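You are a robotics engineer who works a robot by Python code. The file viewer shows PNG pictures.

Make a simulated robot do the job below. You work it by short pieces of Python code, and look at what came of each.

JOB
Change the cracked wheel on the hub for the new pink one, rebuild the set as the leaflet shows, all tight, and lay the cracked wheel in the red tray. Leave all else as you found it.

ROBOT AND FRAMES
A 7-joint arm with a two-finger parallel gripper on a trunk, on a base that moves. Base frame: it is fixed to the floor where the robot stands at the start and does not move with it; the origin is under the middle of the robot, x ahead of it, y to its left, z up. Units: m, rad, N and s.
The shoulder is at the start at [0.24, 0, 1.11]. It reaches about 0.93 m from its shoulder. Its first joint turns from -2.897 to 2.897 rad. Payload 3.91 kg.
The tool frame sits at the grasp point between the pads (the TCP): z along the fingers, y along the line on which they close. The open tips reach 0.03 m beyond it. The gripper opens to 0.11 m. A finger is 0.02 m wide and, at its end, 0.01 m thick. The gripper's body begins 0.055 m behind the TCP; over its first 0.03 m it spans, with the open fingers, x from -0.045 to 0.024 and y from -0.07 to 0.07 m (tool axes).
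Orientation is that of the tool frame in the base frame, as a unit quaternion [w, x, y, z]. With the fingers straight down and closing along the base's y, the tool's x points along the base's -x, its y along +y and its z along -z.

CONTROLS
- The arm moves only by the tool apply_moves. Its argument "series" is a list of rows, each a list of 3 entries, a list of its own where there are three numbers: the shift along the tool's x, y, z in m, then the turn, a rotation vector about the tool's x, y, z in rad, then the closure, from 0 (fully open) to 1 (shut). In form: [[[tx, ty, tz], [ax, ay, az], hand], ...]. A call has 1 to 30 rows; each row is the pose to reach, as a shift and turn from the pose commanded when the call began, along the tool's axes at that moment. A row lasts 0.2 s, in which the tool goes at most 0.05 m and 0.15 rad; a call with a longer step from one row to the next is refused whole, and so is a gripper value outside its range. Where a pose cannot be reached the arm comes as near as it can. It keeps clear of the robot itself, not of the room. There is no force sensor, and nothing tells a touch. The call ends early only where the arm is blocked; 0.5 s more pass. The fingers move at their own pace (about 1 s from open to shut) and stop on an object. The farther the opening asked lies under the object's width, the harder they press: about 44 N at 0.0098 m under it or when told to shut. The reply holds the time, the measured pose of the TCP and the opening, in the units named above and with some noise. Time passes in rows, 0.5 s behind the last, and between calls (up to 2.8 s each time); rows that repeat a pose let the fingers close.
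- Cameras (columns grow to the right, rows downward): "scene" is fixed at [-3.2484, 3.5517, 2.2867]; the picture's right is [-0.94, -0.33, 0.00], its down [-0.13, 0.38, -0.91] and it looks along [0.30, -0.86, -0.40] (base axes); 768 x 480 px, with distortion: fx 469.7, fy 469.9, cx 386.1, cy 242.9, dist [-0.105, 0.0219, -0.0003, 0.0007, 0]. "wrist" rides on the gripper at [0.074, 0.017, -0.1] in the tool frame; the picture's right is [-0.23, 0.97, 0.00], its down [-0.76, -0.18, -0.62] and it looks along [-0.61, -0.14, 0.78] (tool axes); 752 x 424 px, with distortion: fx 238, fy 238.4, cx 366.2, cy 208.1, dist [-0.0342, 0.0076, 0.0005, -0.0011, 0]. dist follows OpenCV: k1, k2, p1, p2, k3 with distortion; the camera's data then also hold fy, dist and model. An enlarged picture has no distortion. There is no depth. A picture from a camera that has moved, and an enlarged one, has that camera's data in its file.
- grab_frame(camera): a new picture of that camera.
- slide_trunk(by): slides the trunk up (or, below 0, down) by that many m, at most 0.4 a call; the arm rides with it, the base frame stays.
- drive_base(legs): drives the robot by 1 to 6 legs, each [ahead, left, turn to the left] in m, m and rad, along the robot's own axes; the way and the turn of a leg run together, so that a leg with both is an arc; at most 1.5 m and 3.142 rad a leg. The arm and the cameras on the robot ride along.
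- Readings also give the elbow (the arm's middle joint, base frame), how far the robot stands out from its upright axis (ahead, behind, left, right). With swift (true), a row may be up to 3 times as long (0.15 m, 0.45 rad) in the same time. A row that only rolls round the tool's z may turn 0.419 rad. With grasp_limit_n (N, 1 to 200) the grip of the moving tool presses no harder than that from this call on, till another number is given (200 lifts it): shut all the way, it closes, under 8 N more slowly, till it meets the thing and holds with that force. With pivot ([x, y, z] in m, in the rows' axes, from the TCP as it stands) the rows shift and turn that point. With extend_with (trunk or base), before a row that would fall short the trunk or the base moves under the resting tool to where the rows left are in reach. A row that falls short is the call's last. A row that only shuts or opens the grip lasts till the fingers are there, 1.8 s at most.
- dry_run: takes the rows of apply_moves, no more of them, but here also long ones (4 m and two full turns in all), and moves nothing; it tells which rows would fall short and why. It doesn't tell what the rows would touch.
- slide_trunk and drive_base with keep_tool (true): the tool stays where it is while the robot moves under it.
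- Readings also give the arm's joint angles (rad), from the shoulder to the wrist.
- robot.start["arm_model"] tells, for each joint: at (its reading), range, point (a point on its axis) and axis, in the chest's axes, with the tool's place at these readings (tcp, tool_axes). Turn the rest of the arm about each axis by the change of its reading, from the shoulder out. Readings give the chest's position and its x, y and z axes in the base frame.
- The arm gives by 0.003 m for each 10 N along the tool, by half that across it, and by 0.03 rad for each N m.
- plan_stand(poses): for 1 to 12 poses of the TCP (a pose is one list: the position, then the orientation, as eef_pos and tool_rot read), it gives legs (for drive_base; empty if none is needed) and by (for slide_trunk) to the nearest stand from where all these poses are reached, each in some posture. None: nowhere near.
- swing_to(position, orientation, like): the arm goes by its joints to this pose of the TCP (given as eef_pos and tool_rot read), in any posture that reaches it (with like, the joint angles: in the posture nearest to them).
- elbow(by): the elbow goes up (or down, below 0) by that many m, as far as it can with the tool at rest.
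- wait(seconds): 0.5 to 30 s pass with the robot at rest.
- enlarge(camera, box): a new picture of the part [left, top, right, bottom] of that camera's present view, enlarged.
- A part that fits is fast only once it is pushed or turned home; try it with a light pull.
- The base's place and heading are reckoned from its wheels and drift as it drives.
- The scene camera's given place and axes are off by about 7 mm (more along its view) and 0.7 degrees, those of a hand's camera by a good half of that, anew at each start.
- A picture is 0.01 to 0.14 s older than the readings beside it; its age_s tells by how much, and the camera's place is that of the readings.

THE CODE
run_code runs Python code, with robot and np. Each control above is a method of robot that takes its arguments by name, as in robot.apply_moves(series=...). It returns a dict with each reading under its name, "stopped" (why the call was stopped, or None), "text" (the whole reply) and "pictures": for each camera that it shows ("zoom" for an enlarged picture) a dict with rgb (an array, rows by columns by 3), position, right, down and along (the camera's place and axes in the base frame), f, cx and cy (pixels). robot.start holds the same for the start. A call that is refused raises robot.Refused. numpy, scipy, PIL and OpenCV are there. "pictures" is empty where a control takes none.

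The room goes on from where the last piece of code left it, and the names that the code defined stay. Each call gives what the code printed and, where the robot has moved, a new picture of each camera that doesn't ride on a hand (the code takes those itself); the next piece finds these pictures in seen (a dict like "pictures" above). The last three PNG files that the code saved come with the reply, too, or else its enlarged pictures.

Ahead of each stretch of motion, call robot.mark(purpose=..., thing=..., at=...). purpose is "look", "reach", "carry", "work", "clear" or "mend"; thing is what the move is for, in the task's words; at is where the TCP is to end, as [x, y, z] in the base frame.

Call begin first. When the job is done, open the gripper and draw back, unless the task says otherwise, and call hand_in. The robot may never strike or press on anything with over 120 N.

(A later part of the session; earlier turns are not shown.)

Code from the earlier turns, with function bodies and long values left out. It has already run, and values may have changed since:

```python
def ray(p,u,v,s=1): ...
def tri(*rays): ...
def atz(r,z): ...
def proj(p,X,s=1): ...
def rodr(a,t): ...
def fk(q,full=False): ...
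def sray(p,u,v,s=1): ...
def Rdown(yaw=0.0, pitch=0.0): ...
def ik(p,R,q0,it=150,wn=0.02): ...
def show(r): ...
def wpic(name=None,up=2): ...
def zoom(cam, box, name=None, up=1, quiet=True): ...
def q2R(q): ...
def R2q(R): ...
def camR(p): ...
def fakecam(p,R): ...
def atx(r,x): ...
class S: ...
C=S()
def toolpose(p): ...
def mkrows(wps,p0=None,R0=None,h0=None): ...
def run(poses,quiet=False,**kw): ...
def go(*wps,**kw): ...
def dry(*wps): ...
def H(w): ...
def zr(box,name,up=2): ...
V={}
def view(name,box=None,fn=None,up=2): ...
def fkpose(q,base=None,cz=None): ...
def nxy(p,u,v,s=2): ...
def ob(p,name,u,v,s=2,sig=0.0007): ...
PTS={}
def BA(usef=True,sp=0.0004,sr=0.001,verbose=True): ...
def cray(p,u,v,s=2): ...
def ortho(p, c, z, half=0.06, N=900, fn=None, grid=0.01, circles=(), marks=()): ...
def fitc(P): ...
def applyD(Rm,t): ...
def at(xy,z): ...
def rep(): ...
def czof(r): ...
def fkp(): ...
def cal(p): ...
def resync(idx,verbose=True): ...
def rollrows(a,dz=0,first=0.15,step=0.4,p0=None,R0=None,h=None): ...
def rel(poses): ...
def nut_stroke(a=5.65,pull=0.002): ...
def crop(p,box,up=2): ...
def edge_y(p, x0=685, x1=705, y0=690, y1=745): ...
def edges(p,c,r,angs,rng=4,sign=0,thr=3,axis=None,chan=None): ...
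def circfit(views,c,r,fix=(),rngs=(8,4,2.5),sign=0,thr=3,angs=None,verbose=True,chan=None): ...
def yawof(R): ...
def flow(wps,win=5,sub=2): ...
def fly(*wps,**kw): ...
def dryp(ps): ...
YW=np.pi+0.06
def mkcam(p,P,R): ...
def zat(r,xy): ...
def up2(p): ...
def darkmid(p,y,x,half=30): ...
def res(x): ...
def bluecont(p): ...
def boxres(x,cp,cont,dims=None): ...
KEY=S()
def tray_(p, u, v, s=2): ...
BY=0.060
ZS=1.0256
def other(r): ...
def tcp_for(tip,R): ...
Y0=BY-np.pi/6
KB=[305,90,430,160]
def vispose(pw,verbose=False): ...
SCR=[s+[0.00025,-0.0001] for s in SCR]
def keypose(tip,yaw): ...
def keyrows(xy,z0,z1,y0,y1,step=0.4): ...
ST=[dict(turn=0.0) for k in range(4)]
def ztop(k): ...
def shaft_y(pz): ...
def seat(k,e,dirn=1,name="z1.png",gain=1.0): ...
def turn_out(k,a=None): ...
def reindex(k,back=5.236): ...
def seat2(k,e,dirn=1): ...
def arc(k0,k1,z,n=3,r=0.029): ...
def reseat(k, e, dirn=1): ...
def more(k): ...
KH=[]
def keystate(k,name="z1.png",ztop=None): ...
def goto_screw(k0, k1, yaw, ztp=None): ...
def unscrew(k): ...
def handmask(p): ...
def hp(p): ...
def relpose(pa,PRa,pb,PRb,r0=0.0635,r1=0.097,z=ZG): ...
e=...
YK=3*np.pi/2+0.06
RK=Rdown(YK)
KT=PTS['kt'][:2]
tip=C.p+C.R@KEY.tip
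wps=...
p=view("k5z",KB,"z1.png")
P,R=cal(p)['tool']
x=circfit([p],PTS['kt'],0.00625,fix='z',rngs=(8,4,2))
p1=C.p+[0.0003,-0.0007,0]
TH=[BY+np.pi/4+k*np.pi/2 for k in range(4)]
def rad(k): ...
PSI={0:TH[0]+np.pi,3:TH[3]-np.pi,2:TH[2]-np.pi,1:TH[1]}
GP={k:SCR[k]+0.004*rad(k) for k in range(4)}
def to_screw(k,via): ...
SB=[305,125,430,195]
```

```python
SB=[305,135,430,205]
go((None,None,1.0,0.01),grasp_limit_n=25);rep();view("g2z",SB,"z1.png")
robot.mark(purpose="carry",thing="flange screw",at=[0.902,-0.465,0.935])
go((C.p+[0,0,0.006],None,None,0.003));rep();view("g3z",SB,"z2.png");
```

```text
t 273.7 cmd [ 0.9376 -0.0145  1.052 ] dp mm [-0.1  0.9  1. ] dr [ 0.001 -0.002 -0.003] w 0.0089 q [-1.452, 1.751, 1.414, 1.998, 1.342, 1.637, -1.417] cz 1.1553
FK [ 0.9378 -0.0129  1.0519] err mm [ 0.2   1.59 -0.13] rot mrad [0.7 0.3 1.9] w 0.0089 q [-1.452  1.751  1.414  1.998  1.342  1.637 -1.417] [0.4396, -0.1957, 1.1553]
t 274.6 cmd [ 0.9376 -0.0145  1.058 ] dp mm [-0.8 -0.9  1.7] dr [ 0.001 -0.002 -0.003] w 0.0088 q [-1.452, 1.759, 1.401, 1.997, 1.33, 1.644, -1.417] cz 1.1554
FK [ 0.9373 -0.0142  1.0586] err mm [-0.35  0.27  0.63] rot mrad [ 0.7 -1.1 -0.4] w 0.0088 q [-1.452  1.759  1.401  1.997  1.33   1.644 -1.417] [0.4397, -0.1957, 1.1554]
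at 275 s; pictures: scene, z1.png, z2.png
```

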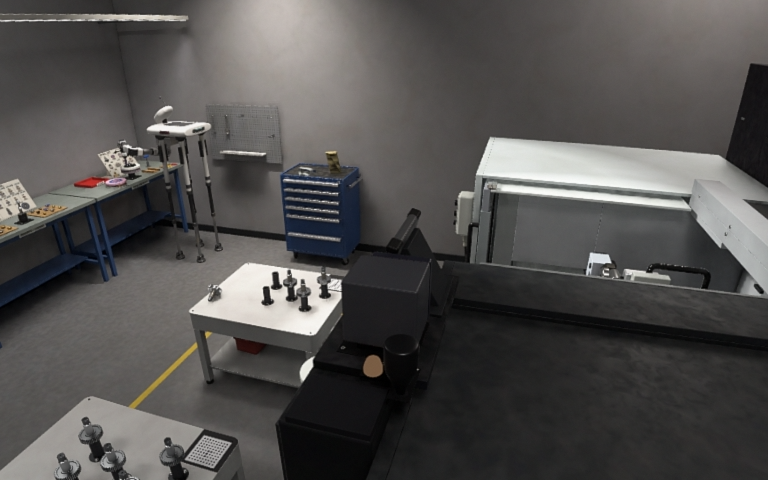

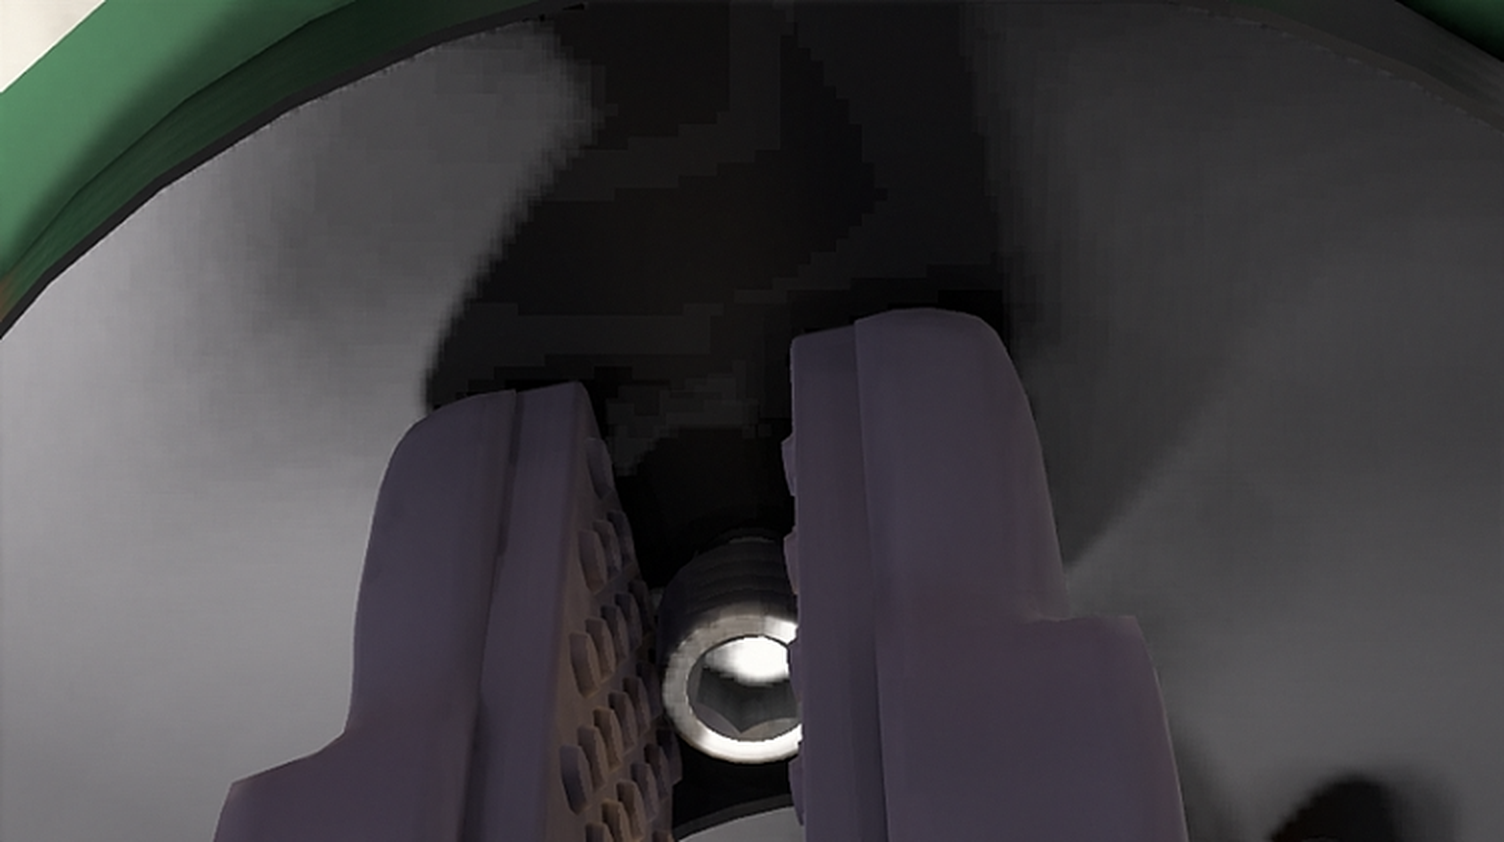

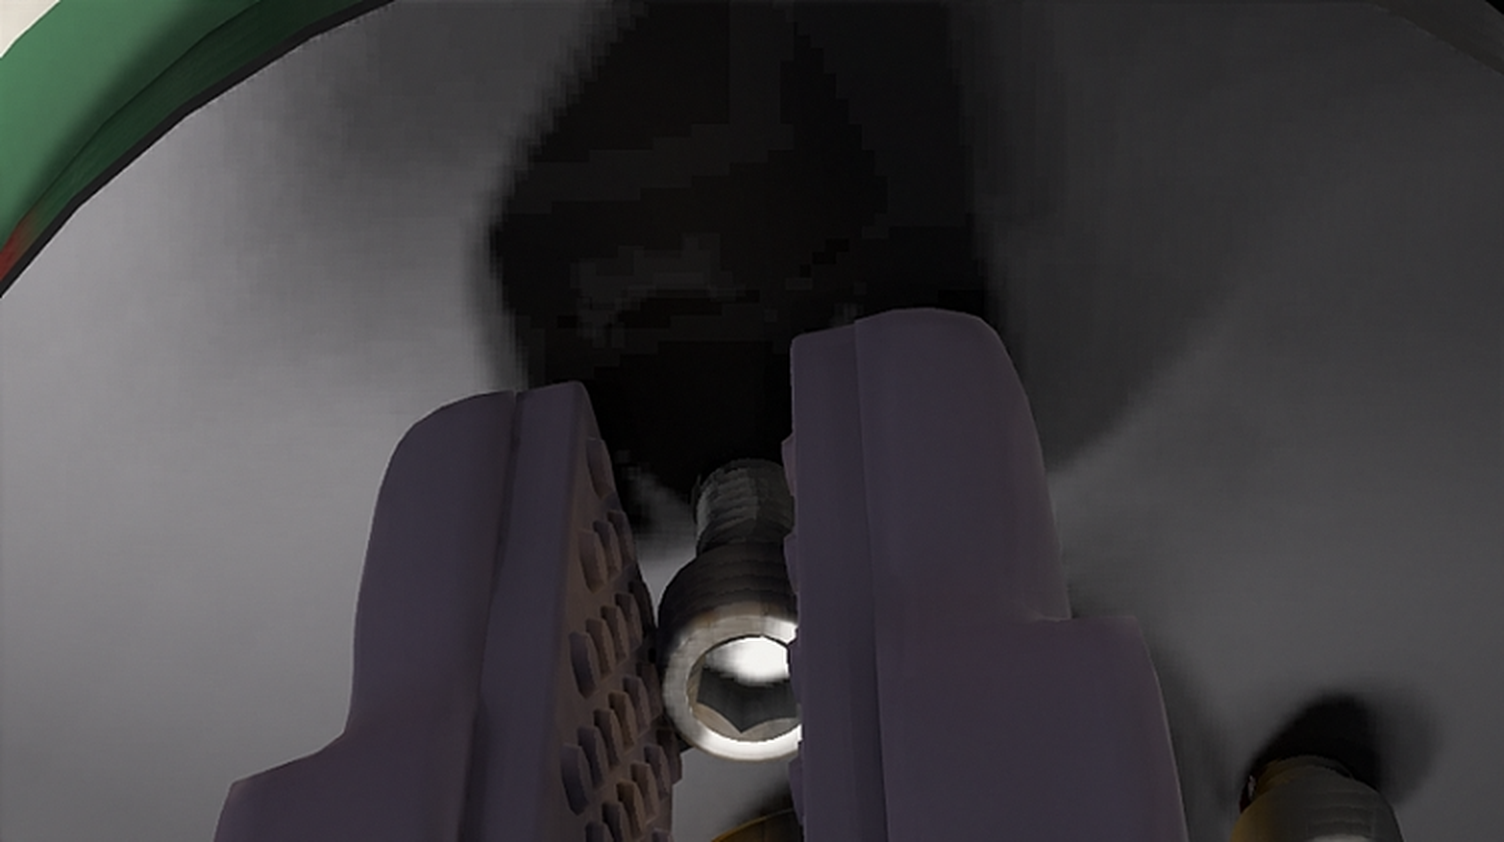

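```python
HOLE=[PTS[n].copy() for n in ('h1','h2','h3','h4')]
def scr_tcp(tipw,R,tipt): return np.array(tipw)-R@tipt
TIP0=np.array([-0.004,0,0.0535])
RS_=Rdown(YW)
wps=[(C.p+[0,0,0.028],None,None,0.012),(C.p+[0.012,-0.005,0.065],None,None,0.03),((0.93,-0.30,1.11),Rdown(3.6),None,0.045),(scr_tcp(HOLE[0]+[0,0,0.055],RS_,TIP0),RS_,None,0.045),(scr_tcp(HOLE[0]+[0,0,0.014],RS_,TIP0),None,None,0.015)]
ps=flow(wps);print(np.array([p+R@TIP0 for p,R,h in ps]).round(3)[:10])
fly(*wps);rep()
SB=[305,120,430,190]
view("g4z",SB,"z1.png");view("g4",[260,60,470,260],"z2.png");ps=zoom("scene",[140,160,170,180],"z3.png",1.5)
```

```text
[[ 0.935 -0.017  1.006]
 [ 0.935 -0.017  1.011]
 [ 0.935 -0.017  1.021]
 [ 0.937 -0.018  1.037]
 [ 0.942 -0.025  1.054]
 [ 0.944 -0.048  1.066]
 [ 0.942 -0.087  1.066]
 [ 0.939 -0.13   1.064]
 [ 0.936 -0.173  1.062]
 [ 0.933 -0.216  1.061]]
rows 23
t 279.6 cmd [ 0.9121 -0.5724  0.9605] dp mm [ 0.9 -0.6 -0.1] dr [0.002 0.    0.002] w 0.0088 q [-0.044, 1.768, 1.721, 1.691, 1.393, 1.401, -1.682] cz 1.1544
FK [ 0.9137 -0.572   0.9601] err mm [ 1.59  0.34 -0.34] rot mrad [ 0.1 -2.6  2.9] w 0.0088 q [-0.044  1.768  1.721  1.691  1.393  1.401 -1.682] [0.4398, -0.1952, 1.1544]
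at 280 s; pictures: scene, z1.png, z2.png, z3.png
```

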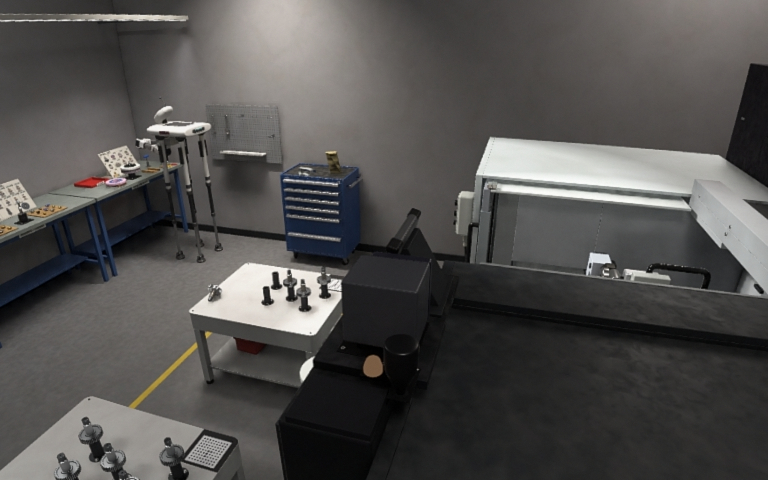

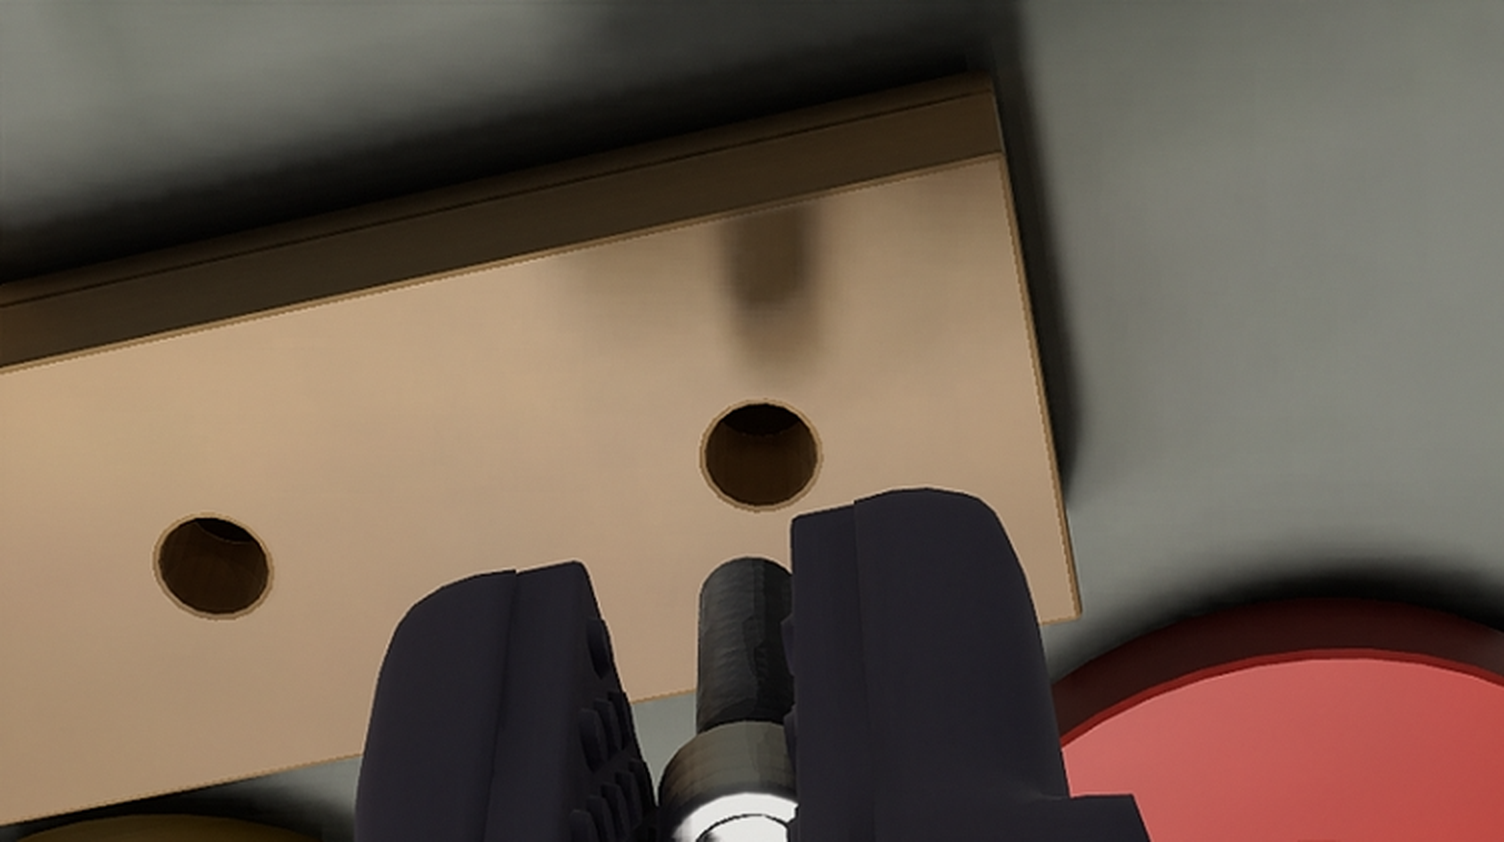

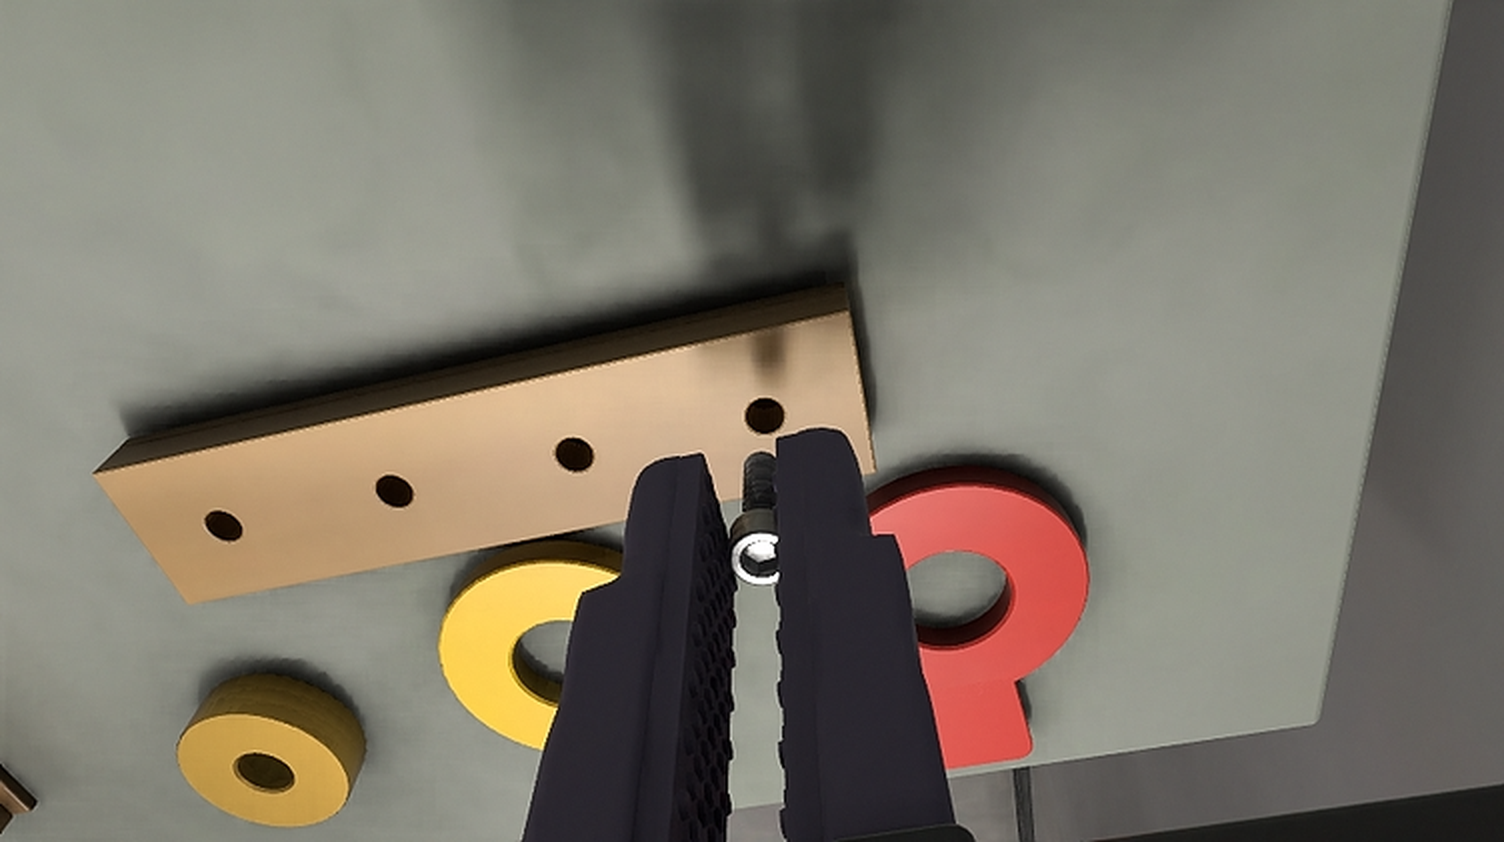

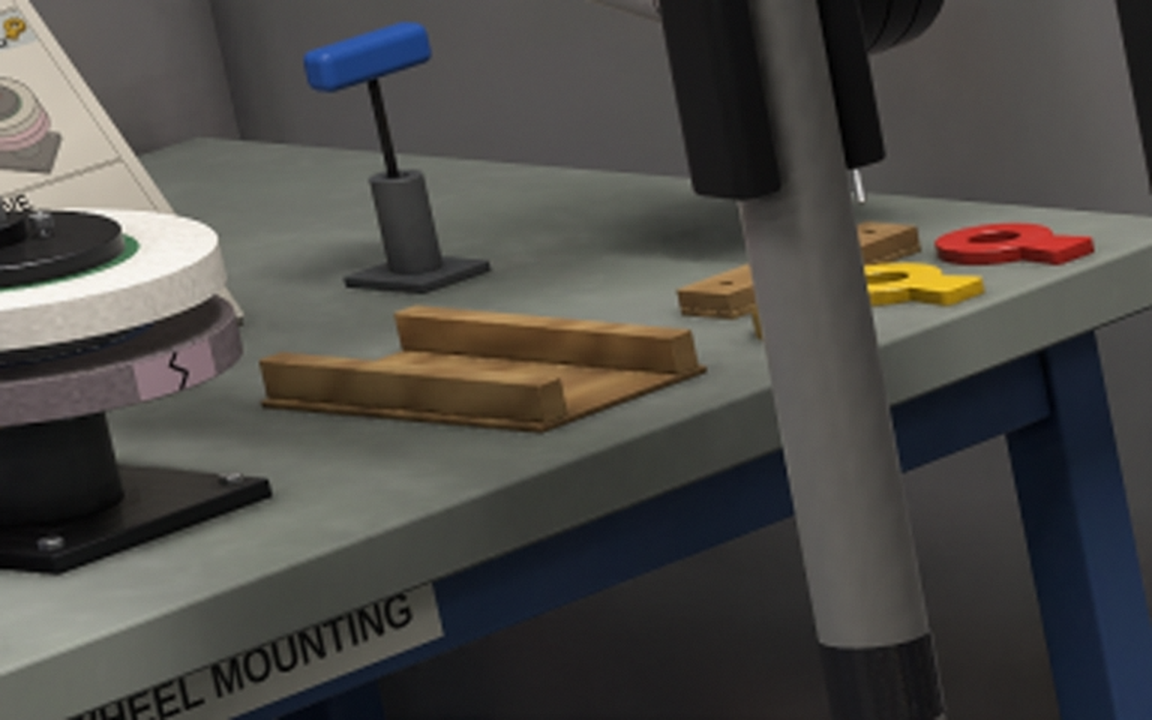

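```python
P,R,d=vispose(V['g1'],True);print(d*1000)
zt=(R.T@(at(SCR[0],ZS+0.004)-P));print("head top in tool (open)",zt*1000, atz(tray_(V['g1z'],743,795),zt[2])*1000)
h=atz(tray_(V['g3z'],750,688),zt[2]);print("head",h*1000)
def dirpx(p,X):
    c=mkcam(p,np.zeros(3),np.eye(3));return proj(c,X,2)
for L in (0.018,0.020,0.022,0.025):
    c=h+[0,0,0.006+L];a=np.linspace(0,2*np.pi,60);u=dirpx(V['g4z'],c+0.0026*np.c_[np.cos(a),np.sin(a),0*a]);print(L,u[:,1].min().round(1),u[:,0].min().round(1),u[:,0].max().round(1))
p=V['g4z'];P,R=cal(p)['tool']
x=circfit([p],HOLE[0],0.0034,fix='z',rngs=(12,5,2),sign=1);print((x[:3]-HOLE[0])*1000)
x2=circfit([p],HOLE[1],0.0034,fix='z',rngs=(12,5,2),sign=1);print((x2[:3]-HOLE[1])*1000, np.linalg.norm(x2[:2]-x[:2]))
```

```text
circle [ 0.9164 -0.0377  1.0097  0.0657] n 77 inl 72 med 0.052
[0.3986 0.0588 0.5029]
head top in tool (open) [-4.4516 -0.2985 23.1771] [-4.9556 -0.3697 23.1771]
head [-5.7653 -0.2127 23.1771]
0.018 585.3 703.4 794.6
0.02 567.9 703.8 794.1
0.022 550.9 704.1 793.7
0.025 525.9 704.7 793.0
circle [ 0.9086 -0.573   0.893   0.0035] n 120 inl 120 med 0.015
[ 0.4767 -0.4031  0.    ]
circle [ 0.9066 -0.5373  0.8932  0.0035] n 120 inl 120 med 0.011
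[ 0.5804 -0.6176  0.    ] 0.035817152142875286
at 280 s; pictures: none, as the robot has not moved
```

```python
TIPS=np.array([-0.0057,-0.0002,0.0506])
def holecorr(p,ks,z=None):
    ds=[]
    for k in ks:
        u=proj(cal(p),HOLE[k])[0]
        if not(20<u[0]<732 and 20<u[1]<400):continue
        x=circfit([p],HOLE[k],0.0035,fix='zr',rngs=(8,4,2),sign=1,verbose=False,thr=8);ds.append(HOLE[k]-x[:3])
    return np.array(ds)
def strip_state(k,tipt,free,name="z1.png"):
    p=view("h",[280,110,470,217],name);P,R=cal(p)['tool'];ds=holecorr(p,free);d=np.median(ds,0)
    e=P+d+R@tipt-HOLE[k];print("holes corr",(ds[:,:2]*1000).round(2).tolist(),"tip-hole",(e*1000).round(2),"w",C.r['gripper_width']);return e
e=P+R@TIPS-x[:3];print(e*1000)
go((C.p-e+[0,0,0.006],None,None,0.008),(C.p-e+[0,0,0.0022],None,None,0.004),quiet=True)
e=strip_state(0,TIPS,[1,2,0])
```

```text
[-0.4674  0.8328 16.5451]
holes corr [[-0.06, 1.11], [0.1, 0.7]] tip-hole [-2.03  0.56  1.46] w 0.0088
at 281 s; pictures: scene, z1.png
```

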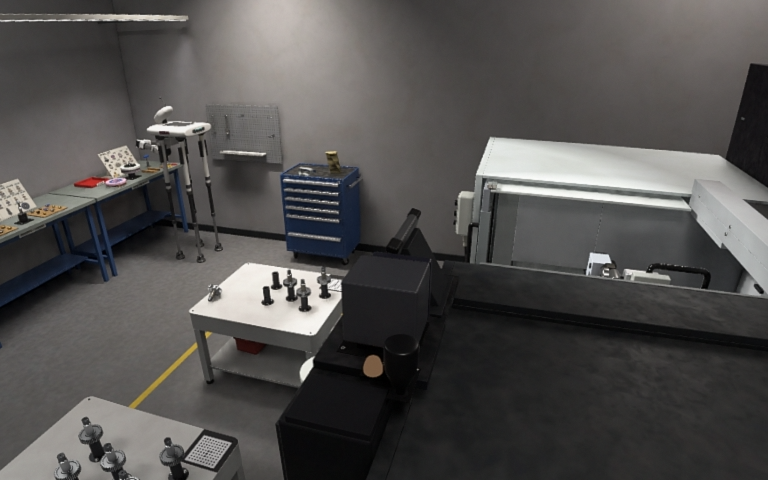

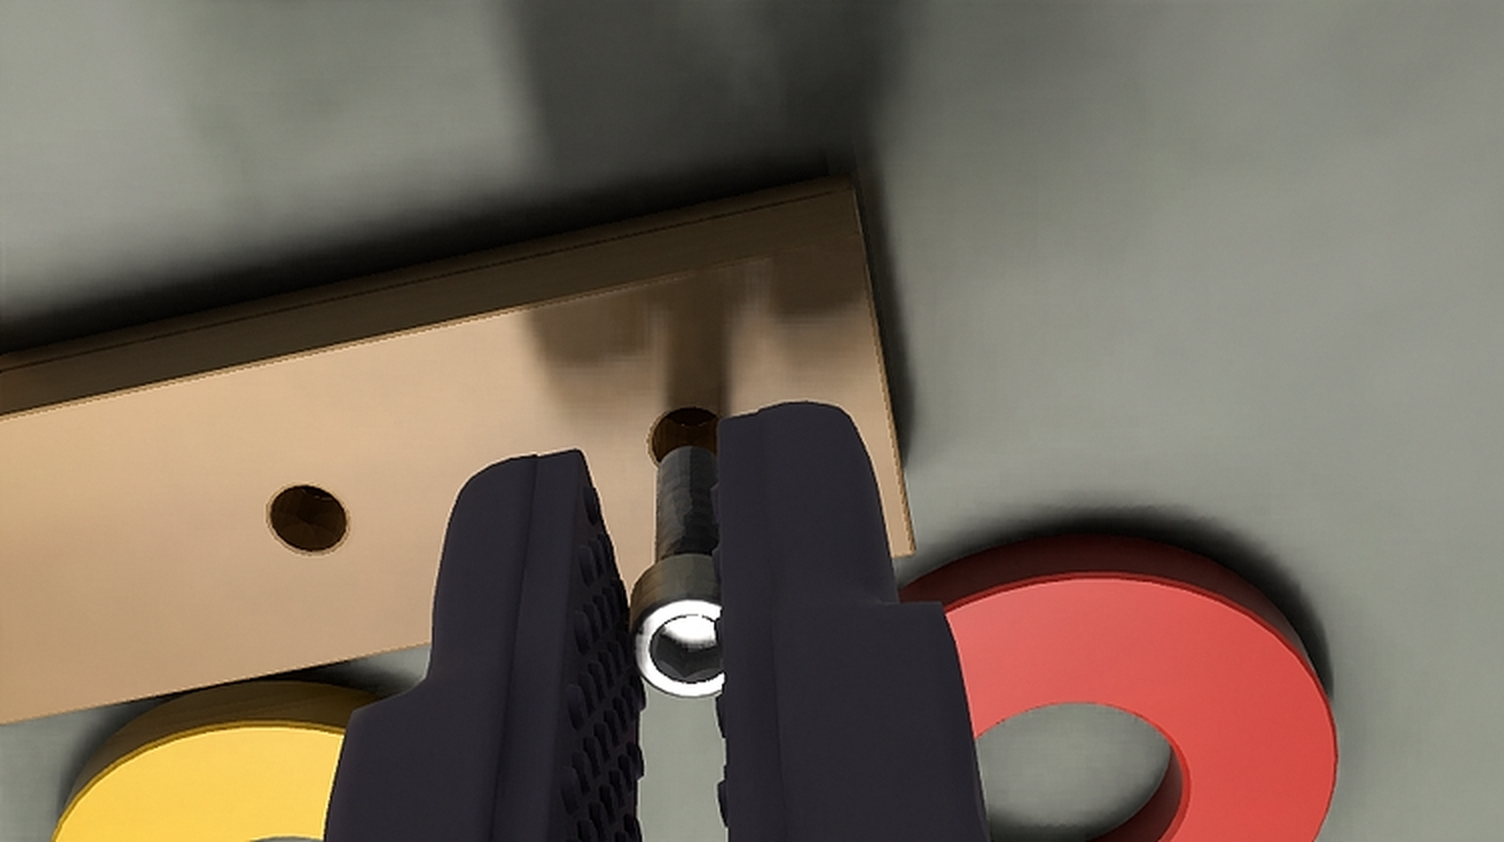

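```python
rep()
go((C.p-[e[0],e[1],0.0003],None,None,0.004),quiet=True);rep()
e=strip_state(0,TIPS,[1,2,0])
```

```text
FK [ 0.9118 -0.5728  0.945 ] err mm [-0.82  0.38 -1.1 ] rot mrad [ 0.4 -0.2  1.4] w 0.0088 q [-0.038  1.749  1.742  1.693  1.412  1.382 -1.688] [0.4399, -0.1952, 1.1543]
FK [ 0.9145 -0.5726  0.9455] err mm [-0.08  1.15 -0.36] rot mrad [ 1.2 -1.5  2.2] w 0.0088 q [-0.038  1.749  1.742  1.686  1.412  1.384 -1.682] [0.4399, -0.1952, 1.1543]
holes corr [[-0.46, 0.5], [-0.31, 0.02]] tip-hole [0.4  0.16 1.89] w 0.0088
at 281 s; pictures: scene, z1.png
```

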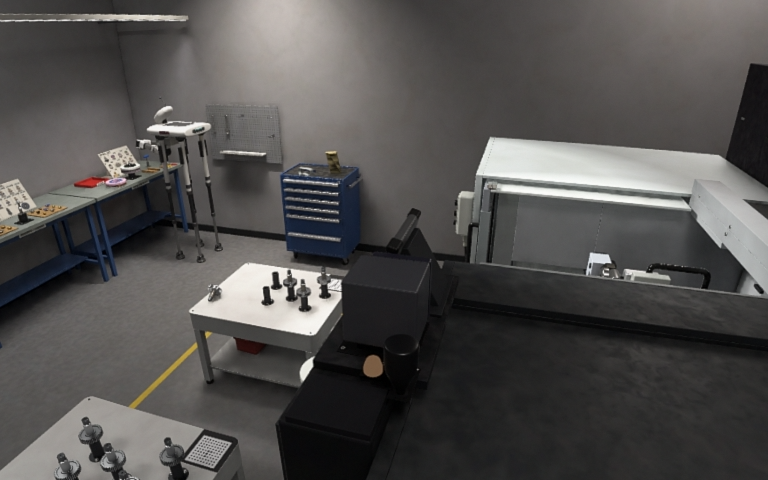

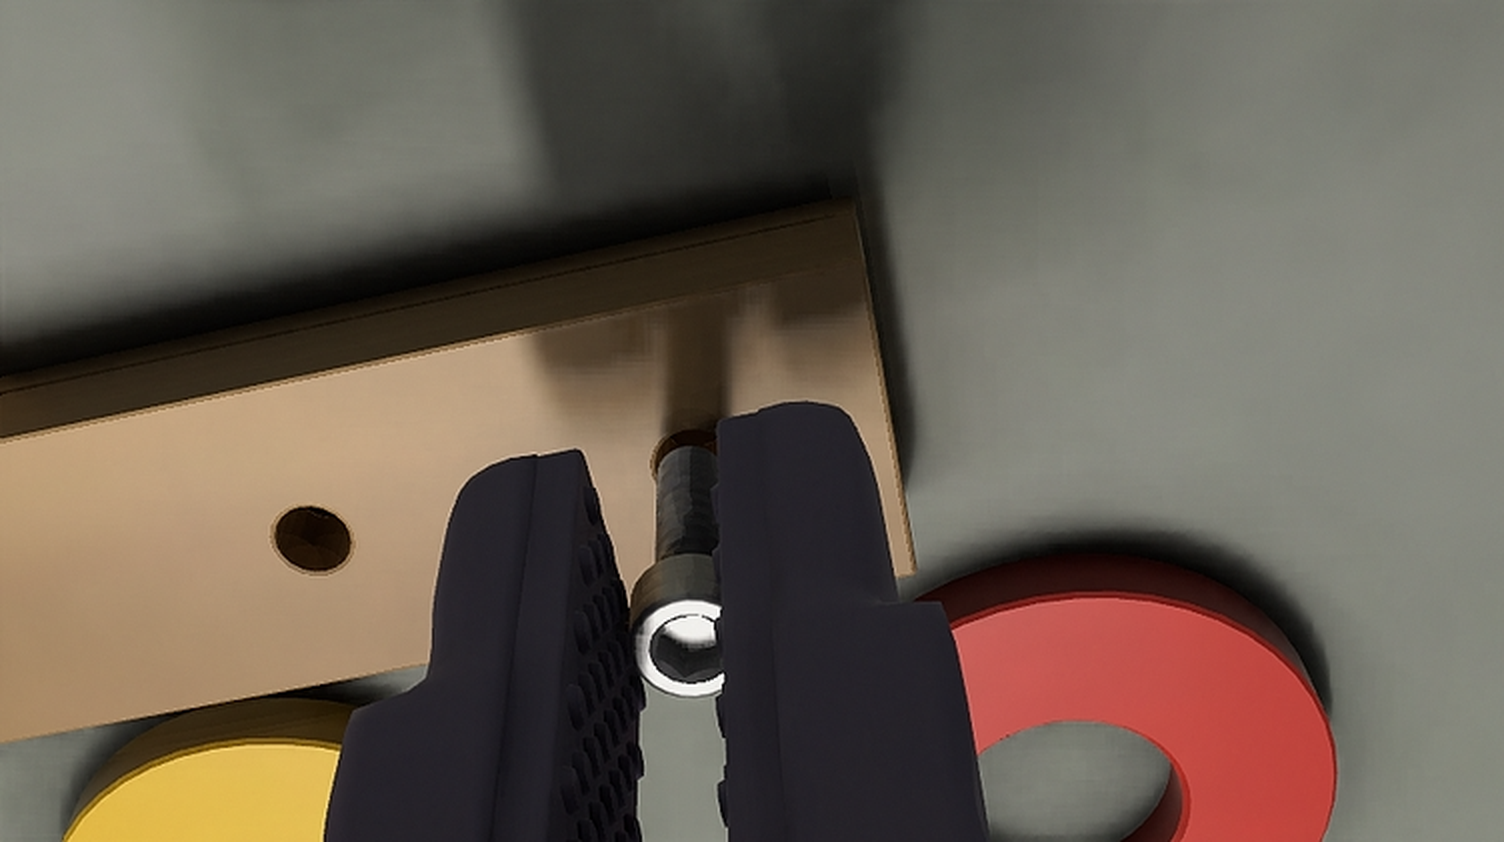

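```python
go((C.p-[0,0,0.0055],None,None,0.003),quiet=True);rep()
e=strip_state(0,TIPS,[1,2],"z1.png")
if e[2]<-0.002:
    go((C.p-[0,0,0.0098+e[2]],None,None,0.004),quiet=True);rep();e=strip_state(0,TIPS,[1,2],"z2.png")
```

```text
FK [ 0.9146 -0.5735  0.9386] err mm [ 0.01  0.32 -1.71] rot mrad [ 2.7 -1.4  1.1] w 0.0088 q [-0.033  1.74   1.752  1.682  1.421  1.377 -1.682] [0.4398, -0.1952, 1.1543]
holes corr [[-0.63, 0.52]] tip-hole [ 0.24 -0.33 -4.96] w 0.0088
FK [ 0.9143 -0.5718  0.9356] err mm [-0.32  1.99  0.15] rot mrad [ 2.2 -1.8  2.9] w 0.0088 q [-0.037  1.737  1.756  1.688  1.426  1.372 -1.686] [0.4399, -0.1952, 1.1543]
holes corr [[-0.16, -0.18]] tip-hole [ 0.4   0.6  -7.94] w 0.0088
at 282 s; pictures: scene, z1.png, z2.png
```

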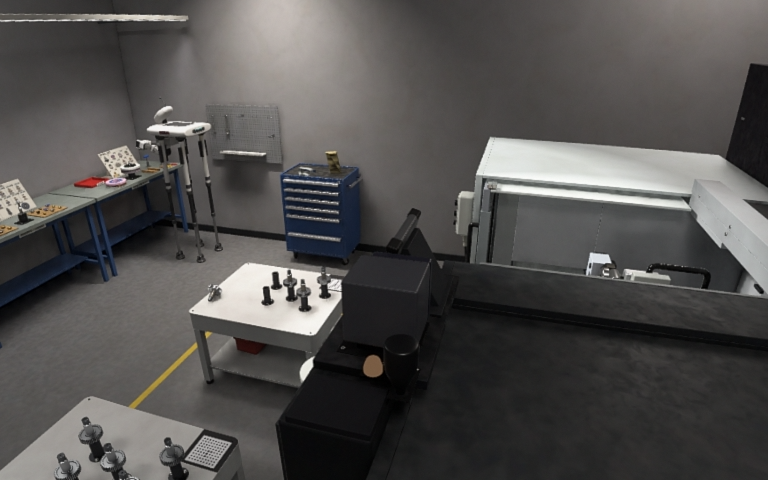

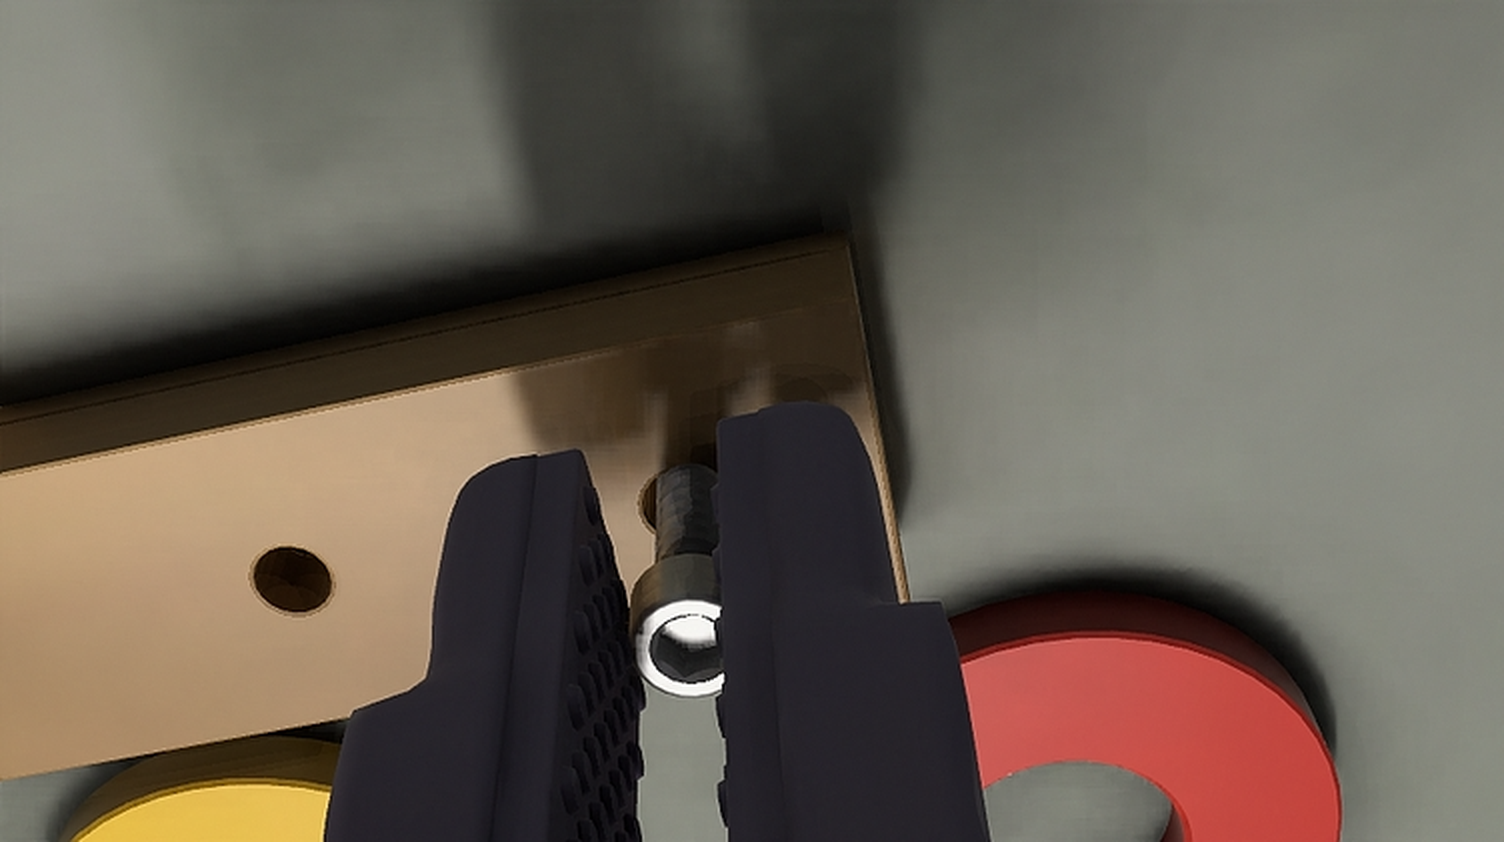

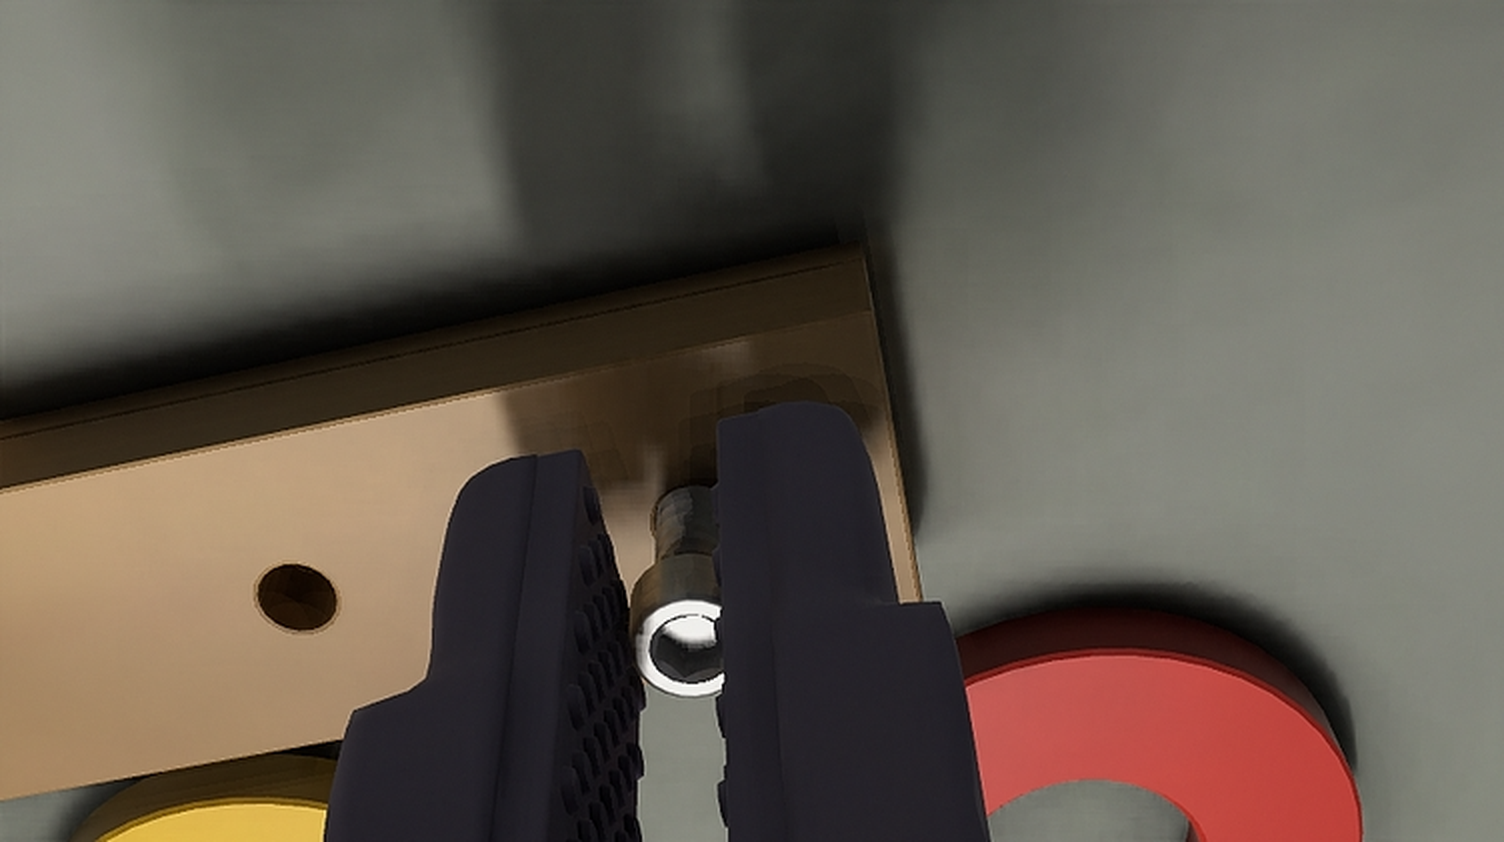

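```python
go((C.p-[0,0,0.0015],None,None,0.003),quiet=True)
robot.mark(purpose="clear",thing="flange screw",at=[float(x) for x in C.p+[0,0,0.04]])
go((None,None,H(0.019),0.01),quiet=True);rep();view("h0",[280,110,470,217],"z1.png")
def fetch(k):
    robot.mark(purpose="reach",thing="flange screw",at=[float(x) for x in at(GP[k],1.052)])
    y0=yawof(C.R)%(2*np.pi)
    fly((C.p+[0,0,0.04],None,None,0.03),((0.92,-0.30,1.105),Rdown(y0+0.65*(PSI[k]-y0)),None,0.045),*to_screw(k,None));rep()
    p=view("g1",[260,60,470,260],"z2.png");P,R,d=vispose(p);zt=R.T@(at(SCR[k],ZS+0.004)-P);print("head top in tool",(zt*1000).round(2));return zt
zt=fetch(3)
```

```text
FK [ 0.9145 -0.573   0.9341] err mm [-0.14  0.78  0.11] rot mrad [ 2.4 -2.3  0.9] w 0.0188 q [-0.033  1.735  1.759  1.684  1.428  1.37  -1.684] [0.4398, -0.1952, 1.1544]
rows 21
t 288.2 cmd [ 0.9402 -0.0583  1.052 ] dp mm [-2.3 -2.2  0.9] dr [ 0.001  0.004 -0.   ] w 0.0188 q [-1.374, 1.726, 1.381, 2.049, 1.346, 1.669, 0.021] cz 1.1532
FK [ 0.939  -0.0584  1.0523] err mm [-1.25 -0.1   0.28] rot mrad [3.3 2.2 2. ] w 0.0188 q [-1.374  1.726  1.381  2.049  1.346  1.669  0.021] [0.4396, -0.1958, 1.1532]
head top in tool [-4.16 -1.38 23.73]
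at 288 s; pictures: scene, z1.png, z2.png
```

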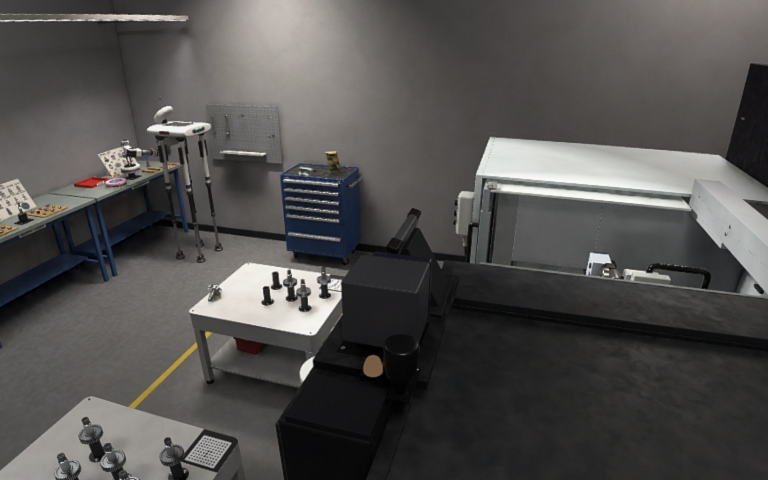

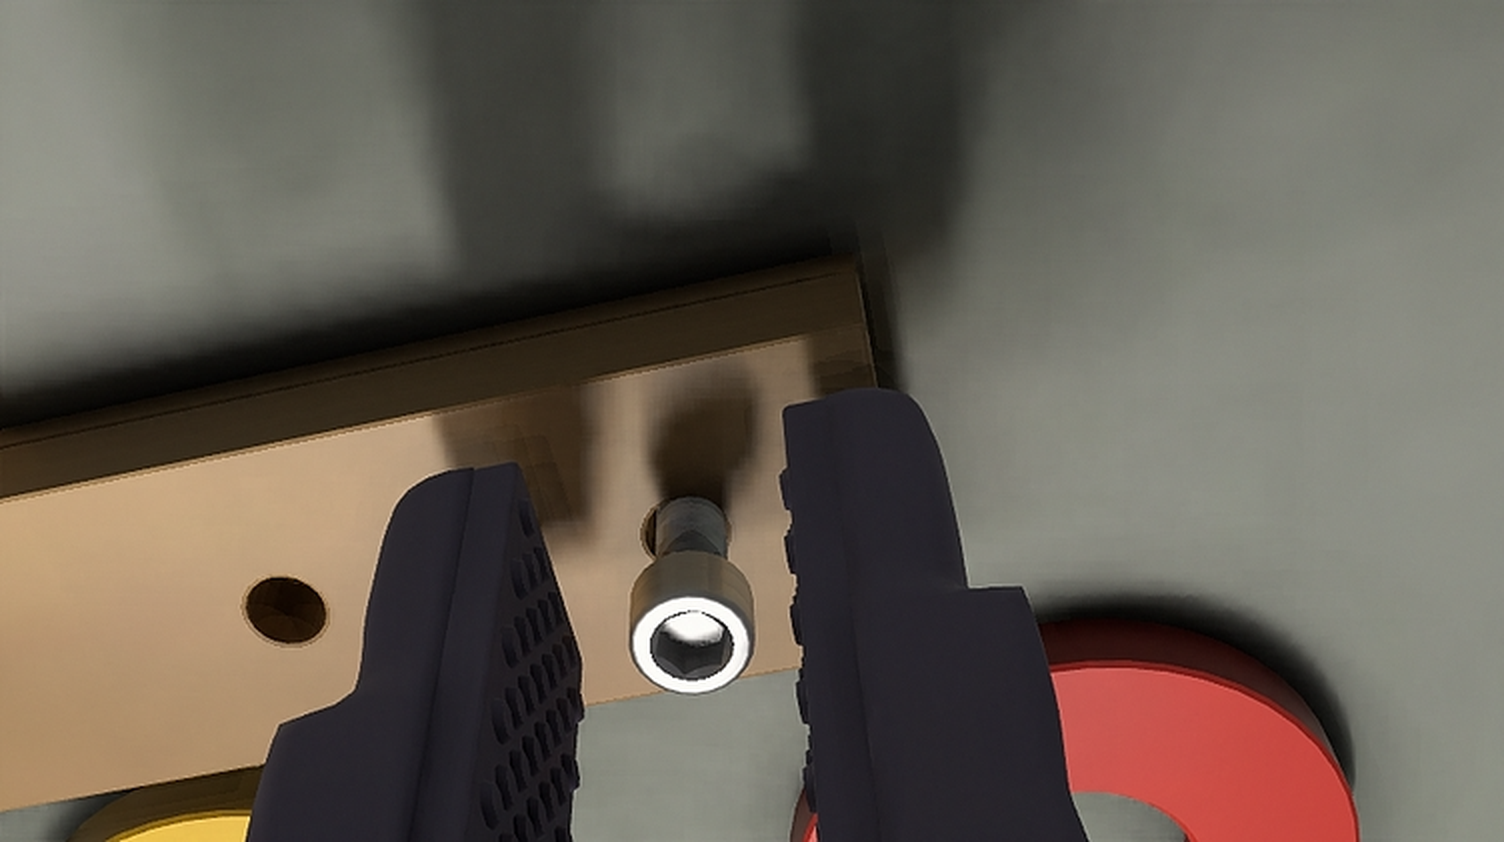

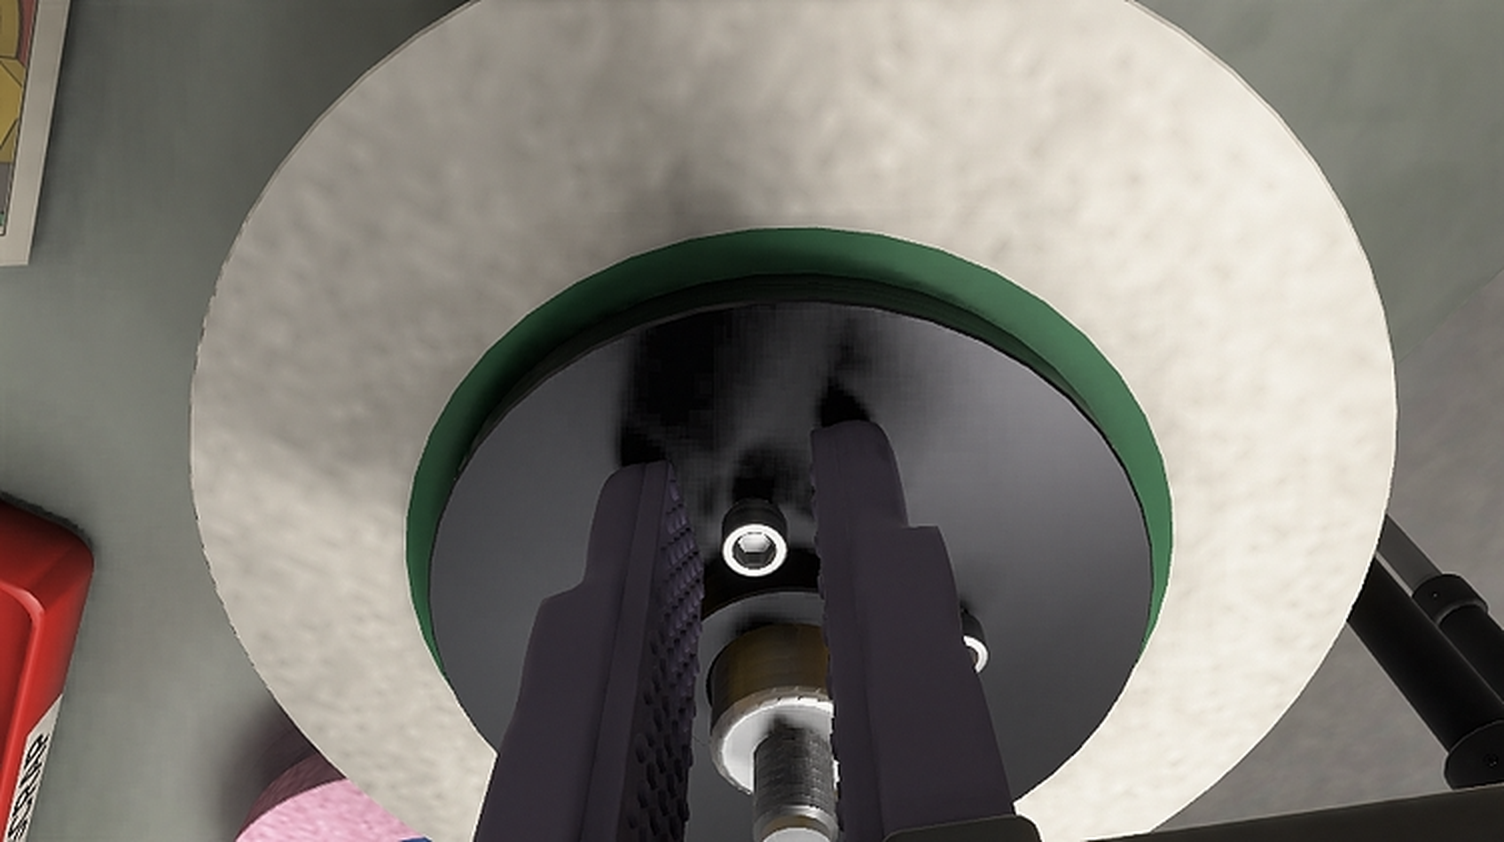

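```python
HB=[280,110,470,217]
def head_in_tool(p,guess):
    c=mkcam(p,np.zeros(3),np.eye(3));c.pop('g',None)
    return circfit([c],guess,0.0033,fix='zr',rngs=(10,5,2),sign=1,thr=15,verbose=False)[:3]
def take_out(k,j,zt):
    go((C.p+C.R@[0,zt[1],0],None,1.0,0.01),quiet=True)
    robot.mark(purpose="carry",thing="flange screw",at=[float(x) for x in HOLE[j]+[0,0,0.041]])
    go((C.p+[0,0,0.006],None,None,0.003),quiet=True);rep()
    p=view("hh",HB,"z3.png");h=head_in_tool(p,np.array([zt[0],0,zt[2]]));print("head",(h*1000).round(2))
    if fkp()[0][2]<C.p[2]-0.003 or abs(h[0]-zt[0])>0.002: print("not coming?");return None
    tipt=h+[0,0,0.0274];out=np.r_[rad(k),0];y0=yawof(C.R)%(2*np.pi)
    mid=np.array([0.93,-0.30,1.11]) if k in(0,3) else np.array([0.89,-0.30,1.11])
    fly((C.p+[0,0,0.026],None,None,0.012),(C.p+0.008*out+[0,0,0.066],None,None,0.03),(mid,Rdown(y0+0.45*(YW-y0)),None,0.045),(scr_tcp(HOLE[j]+[0,0,0.06],RS_,tipt),RS_,None,0.045),(scr_tcp(HOLE[j]+[0.0005,-0.0007,0.012],RS_,tipt),None,None,0.018),(scr_tcp(HOLE[j]+[0.0005,-0.0007,0.0035],RS_,tipt),None,None,0.005));rep()
    return tipt
tipt=take_out(3,1,zt)
if tipt is not None: e=strip_state(1,tipt,[1,2,3])
```

```text
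FK [ 0.9407 -0.0567  1.0575] err mm [-0.45  0.56 -0.53] rot mrad [-0.9  4.3 -1. ] w 0.0086 q [-1.372  1.73   1.372  2.035  1.335  1.677  0.033] [0.4396, -0.196, 1.1532]
head [-5.71 -0.32 23.73]
rows 23
t 294.7 cmd [ 0.9122 -0.5373  0.9478] dp mm [-1.2  0.2  0.8] dr [ 0.004  0.006 -0.   ] w 0.0086 q [-0.134, 1.765, 1.742, 1.787, 1.412, 1.368, -1.682] cz 1.1581
FK [ 0.9125 -0.5369  0.9484] err mm [0.25 0.45 0.61] rot mrad [3.5 2.  0.4] w 0.0086 q [-0.134  1.765  1.742  1.787  1.412  1.368 -1.682] [0.4394, -0.1963, 1.1581]
holes corr [[-0.77, 0.36], [-0.68, 0.39]] tip-hole [-0.08  0.3   4.12] w 0.0086
at 295 s; pictures: scene, z3.png, z1.png
```

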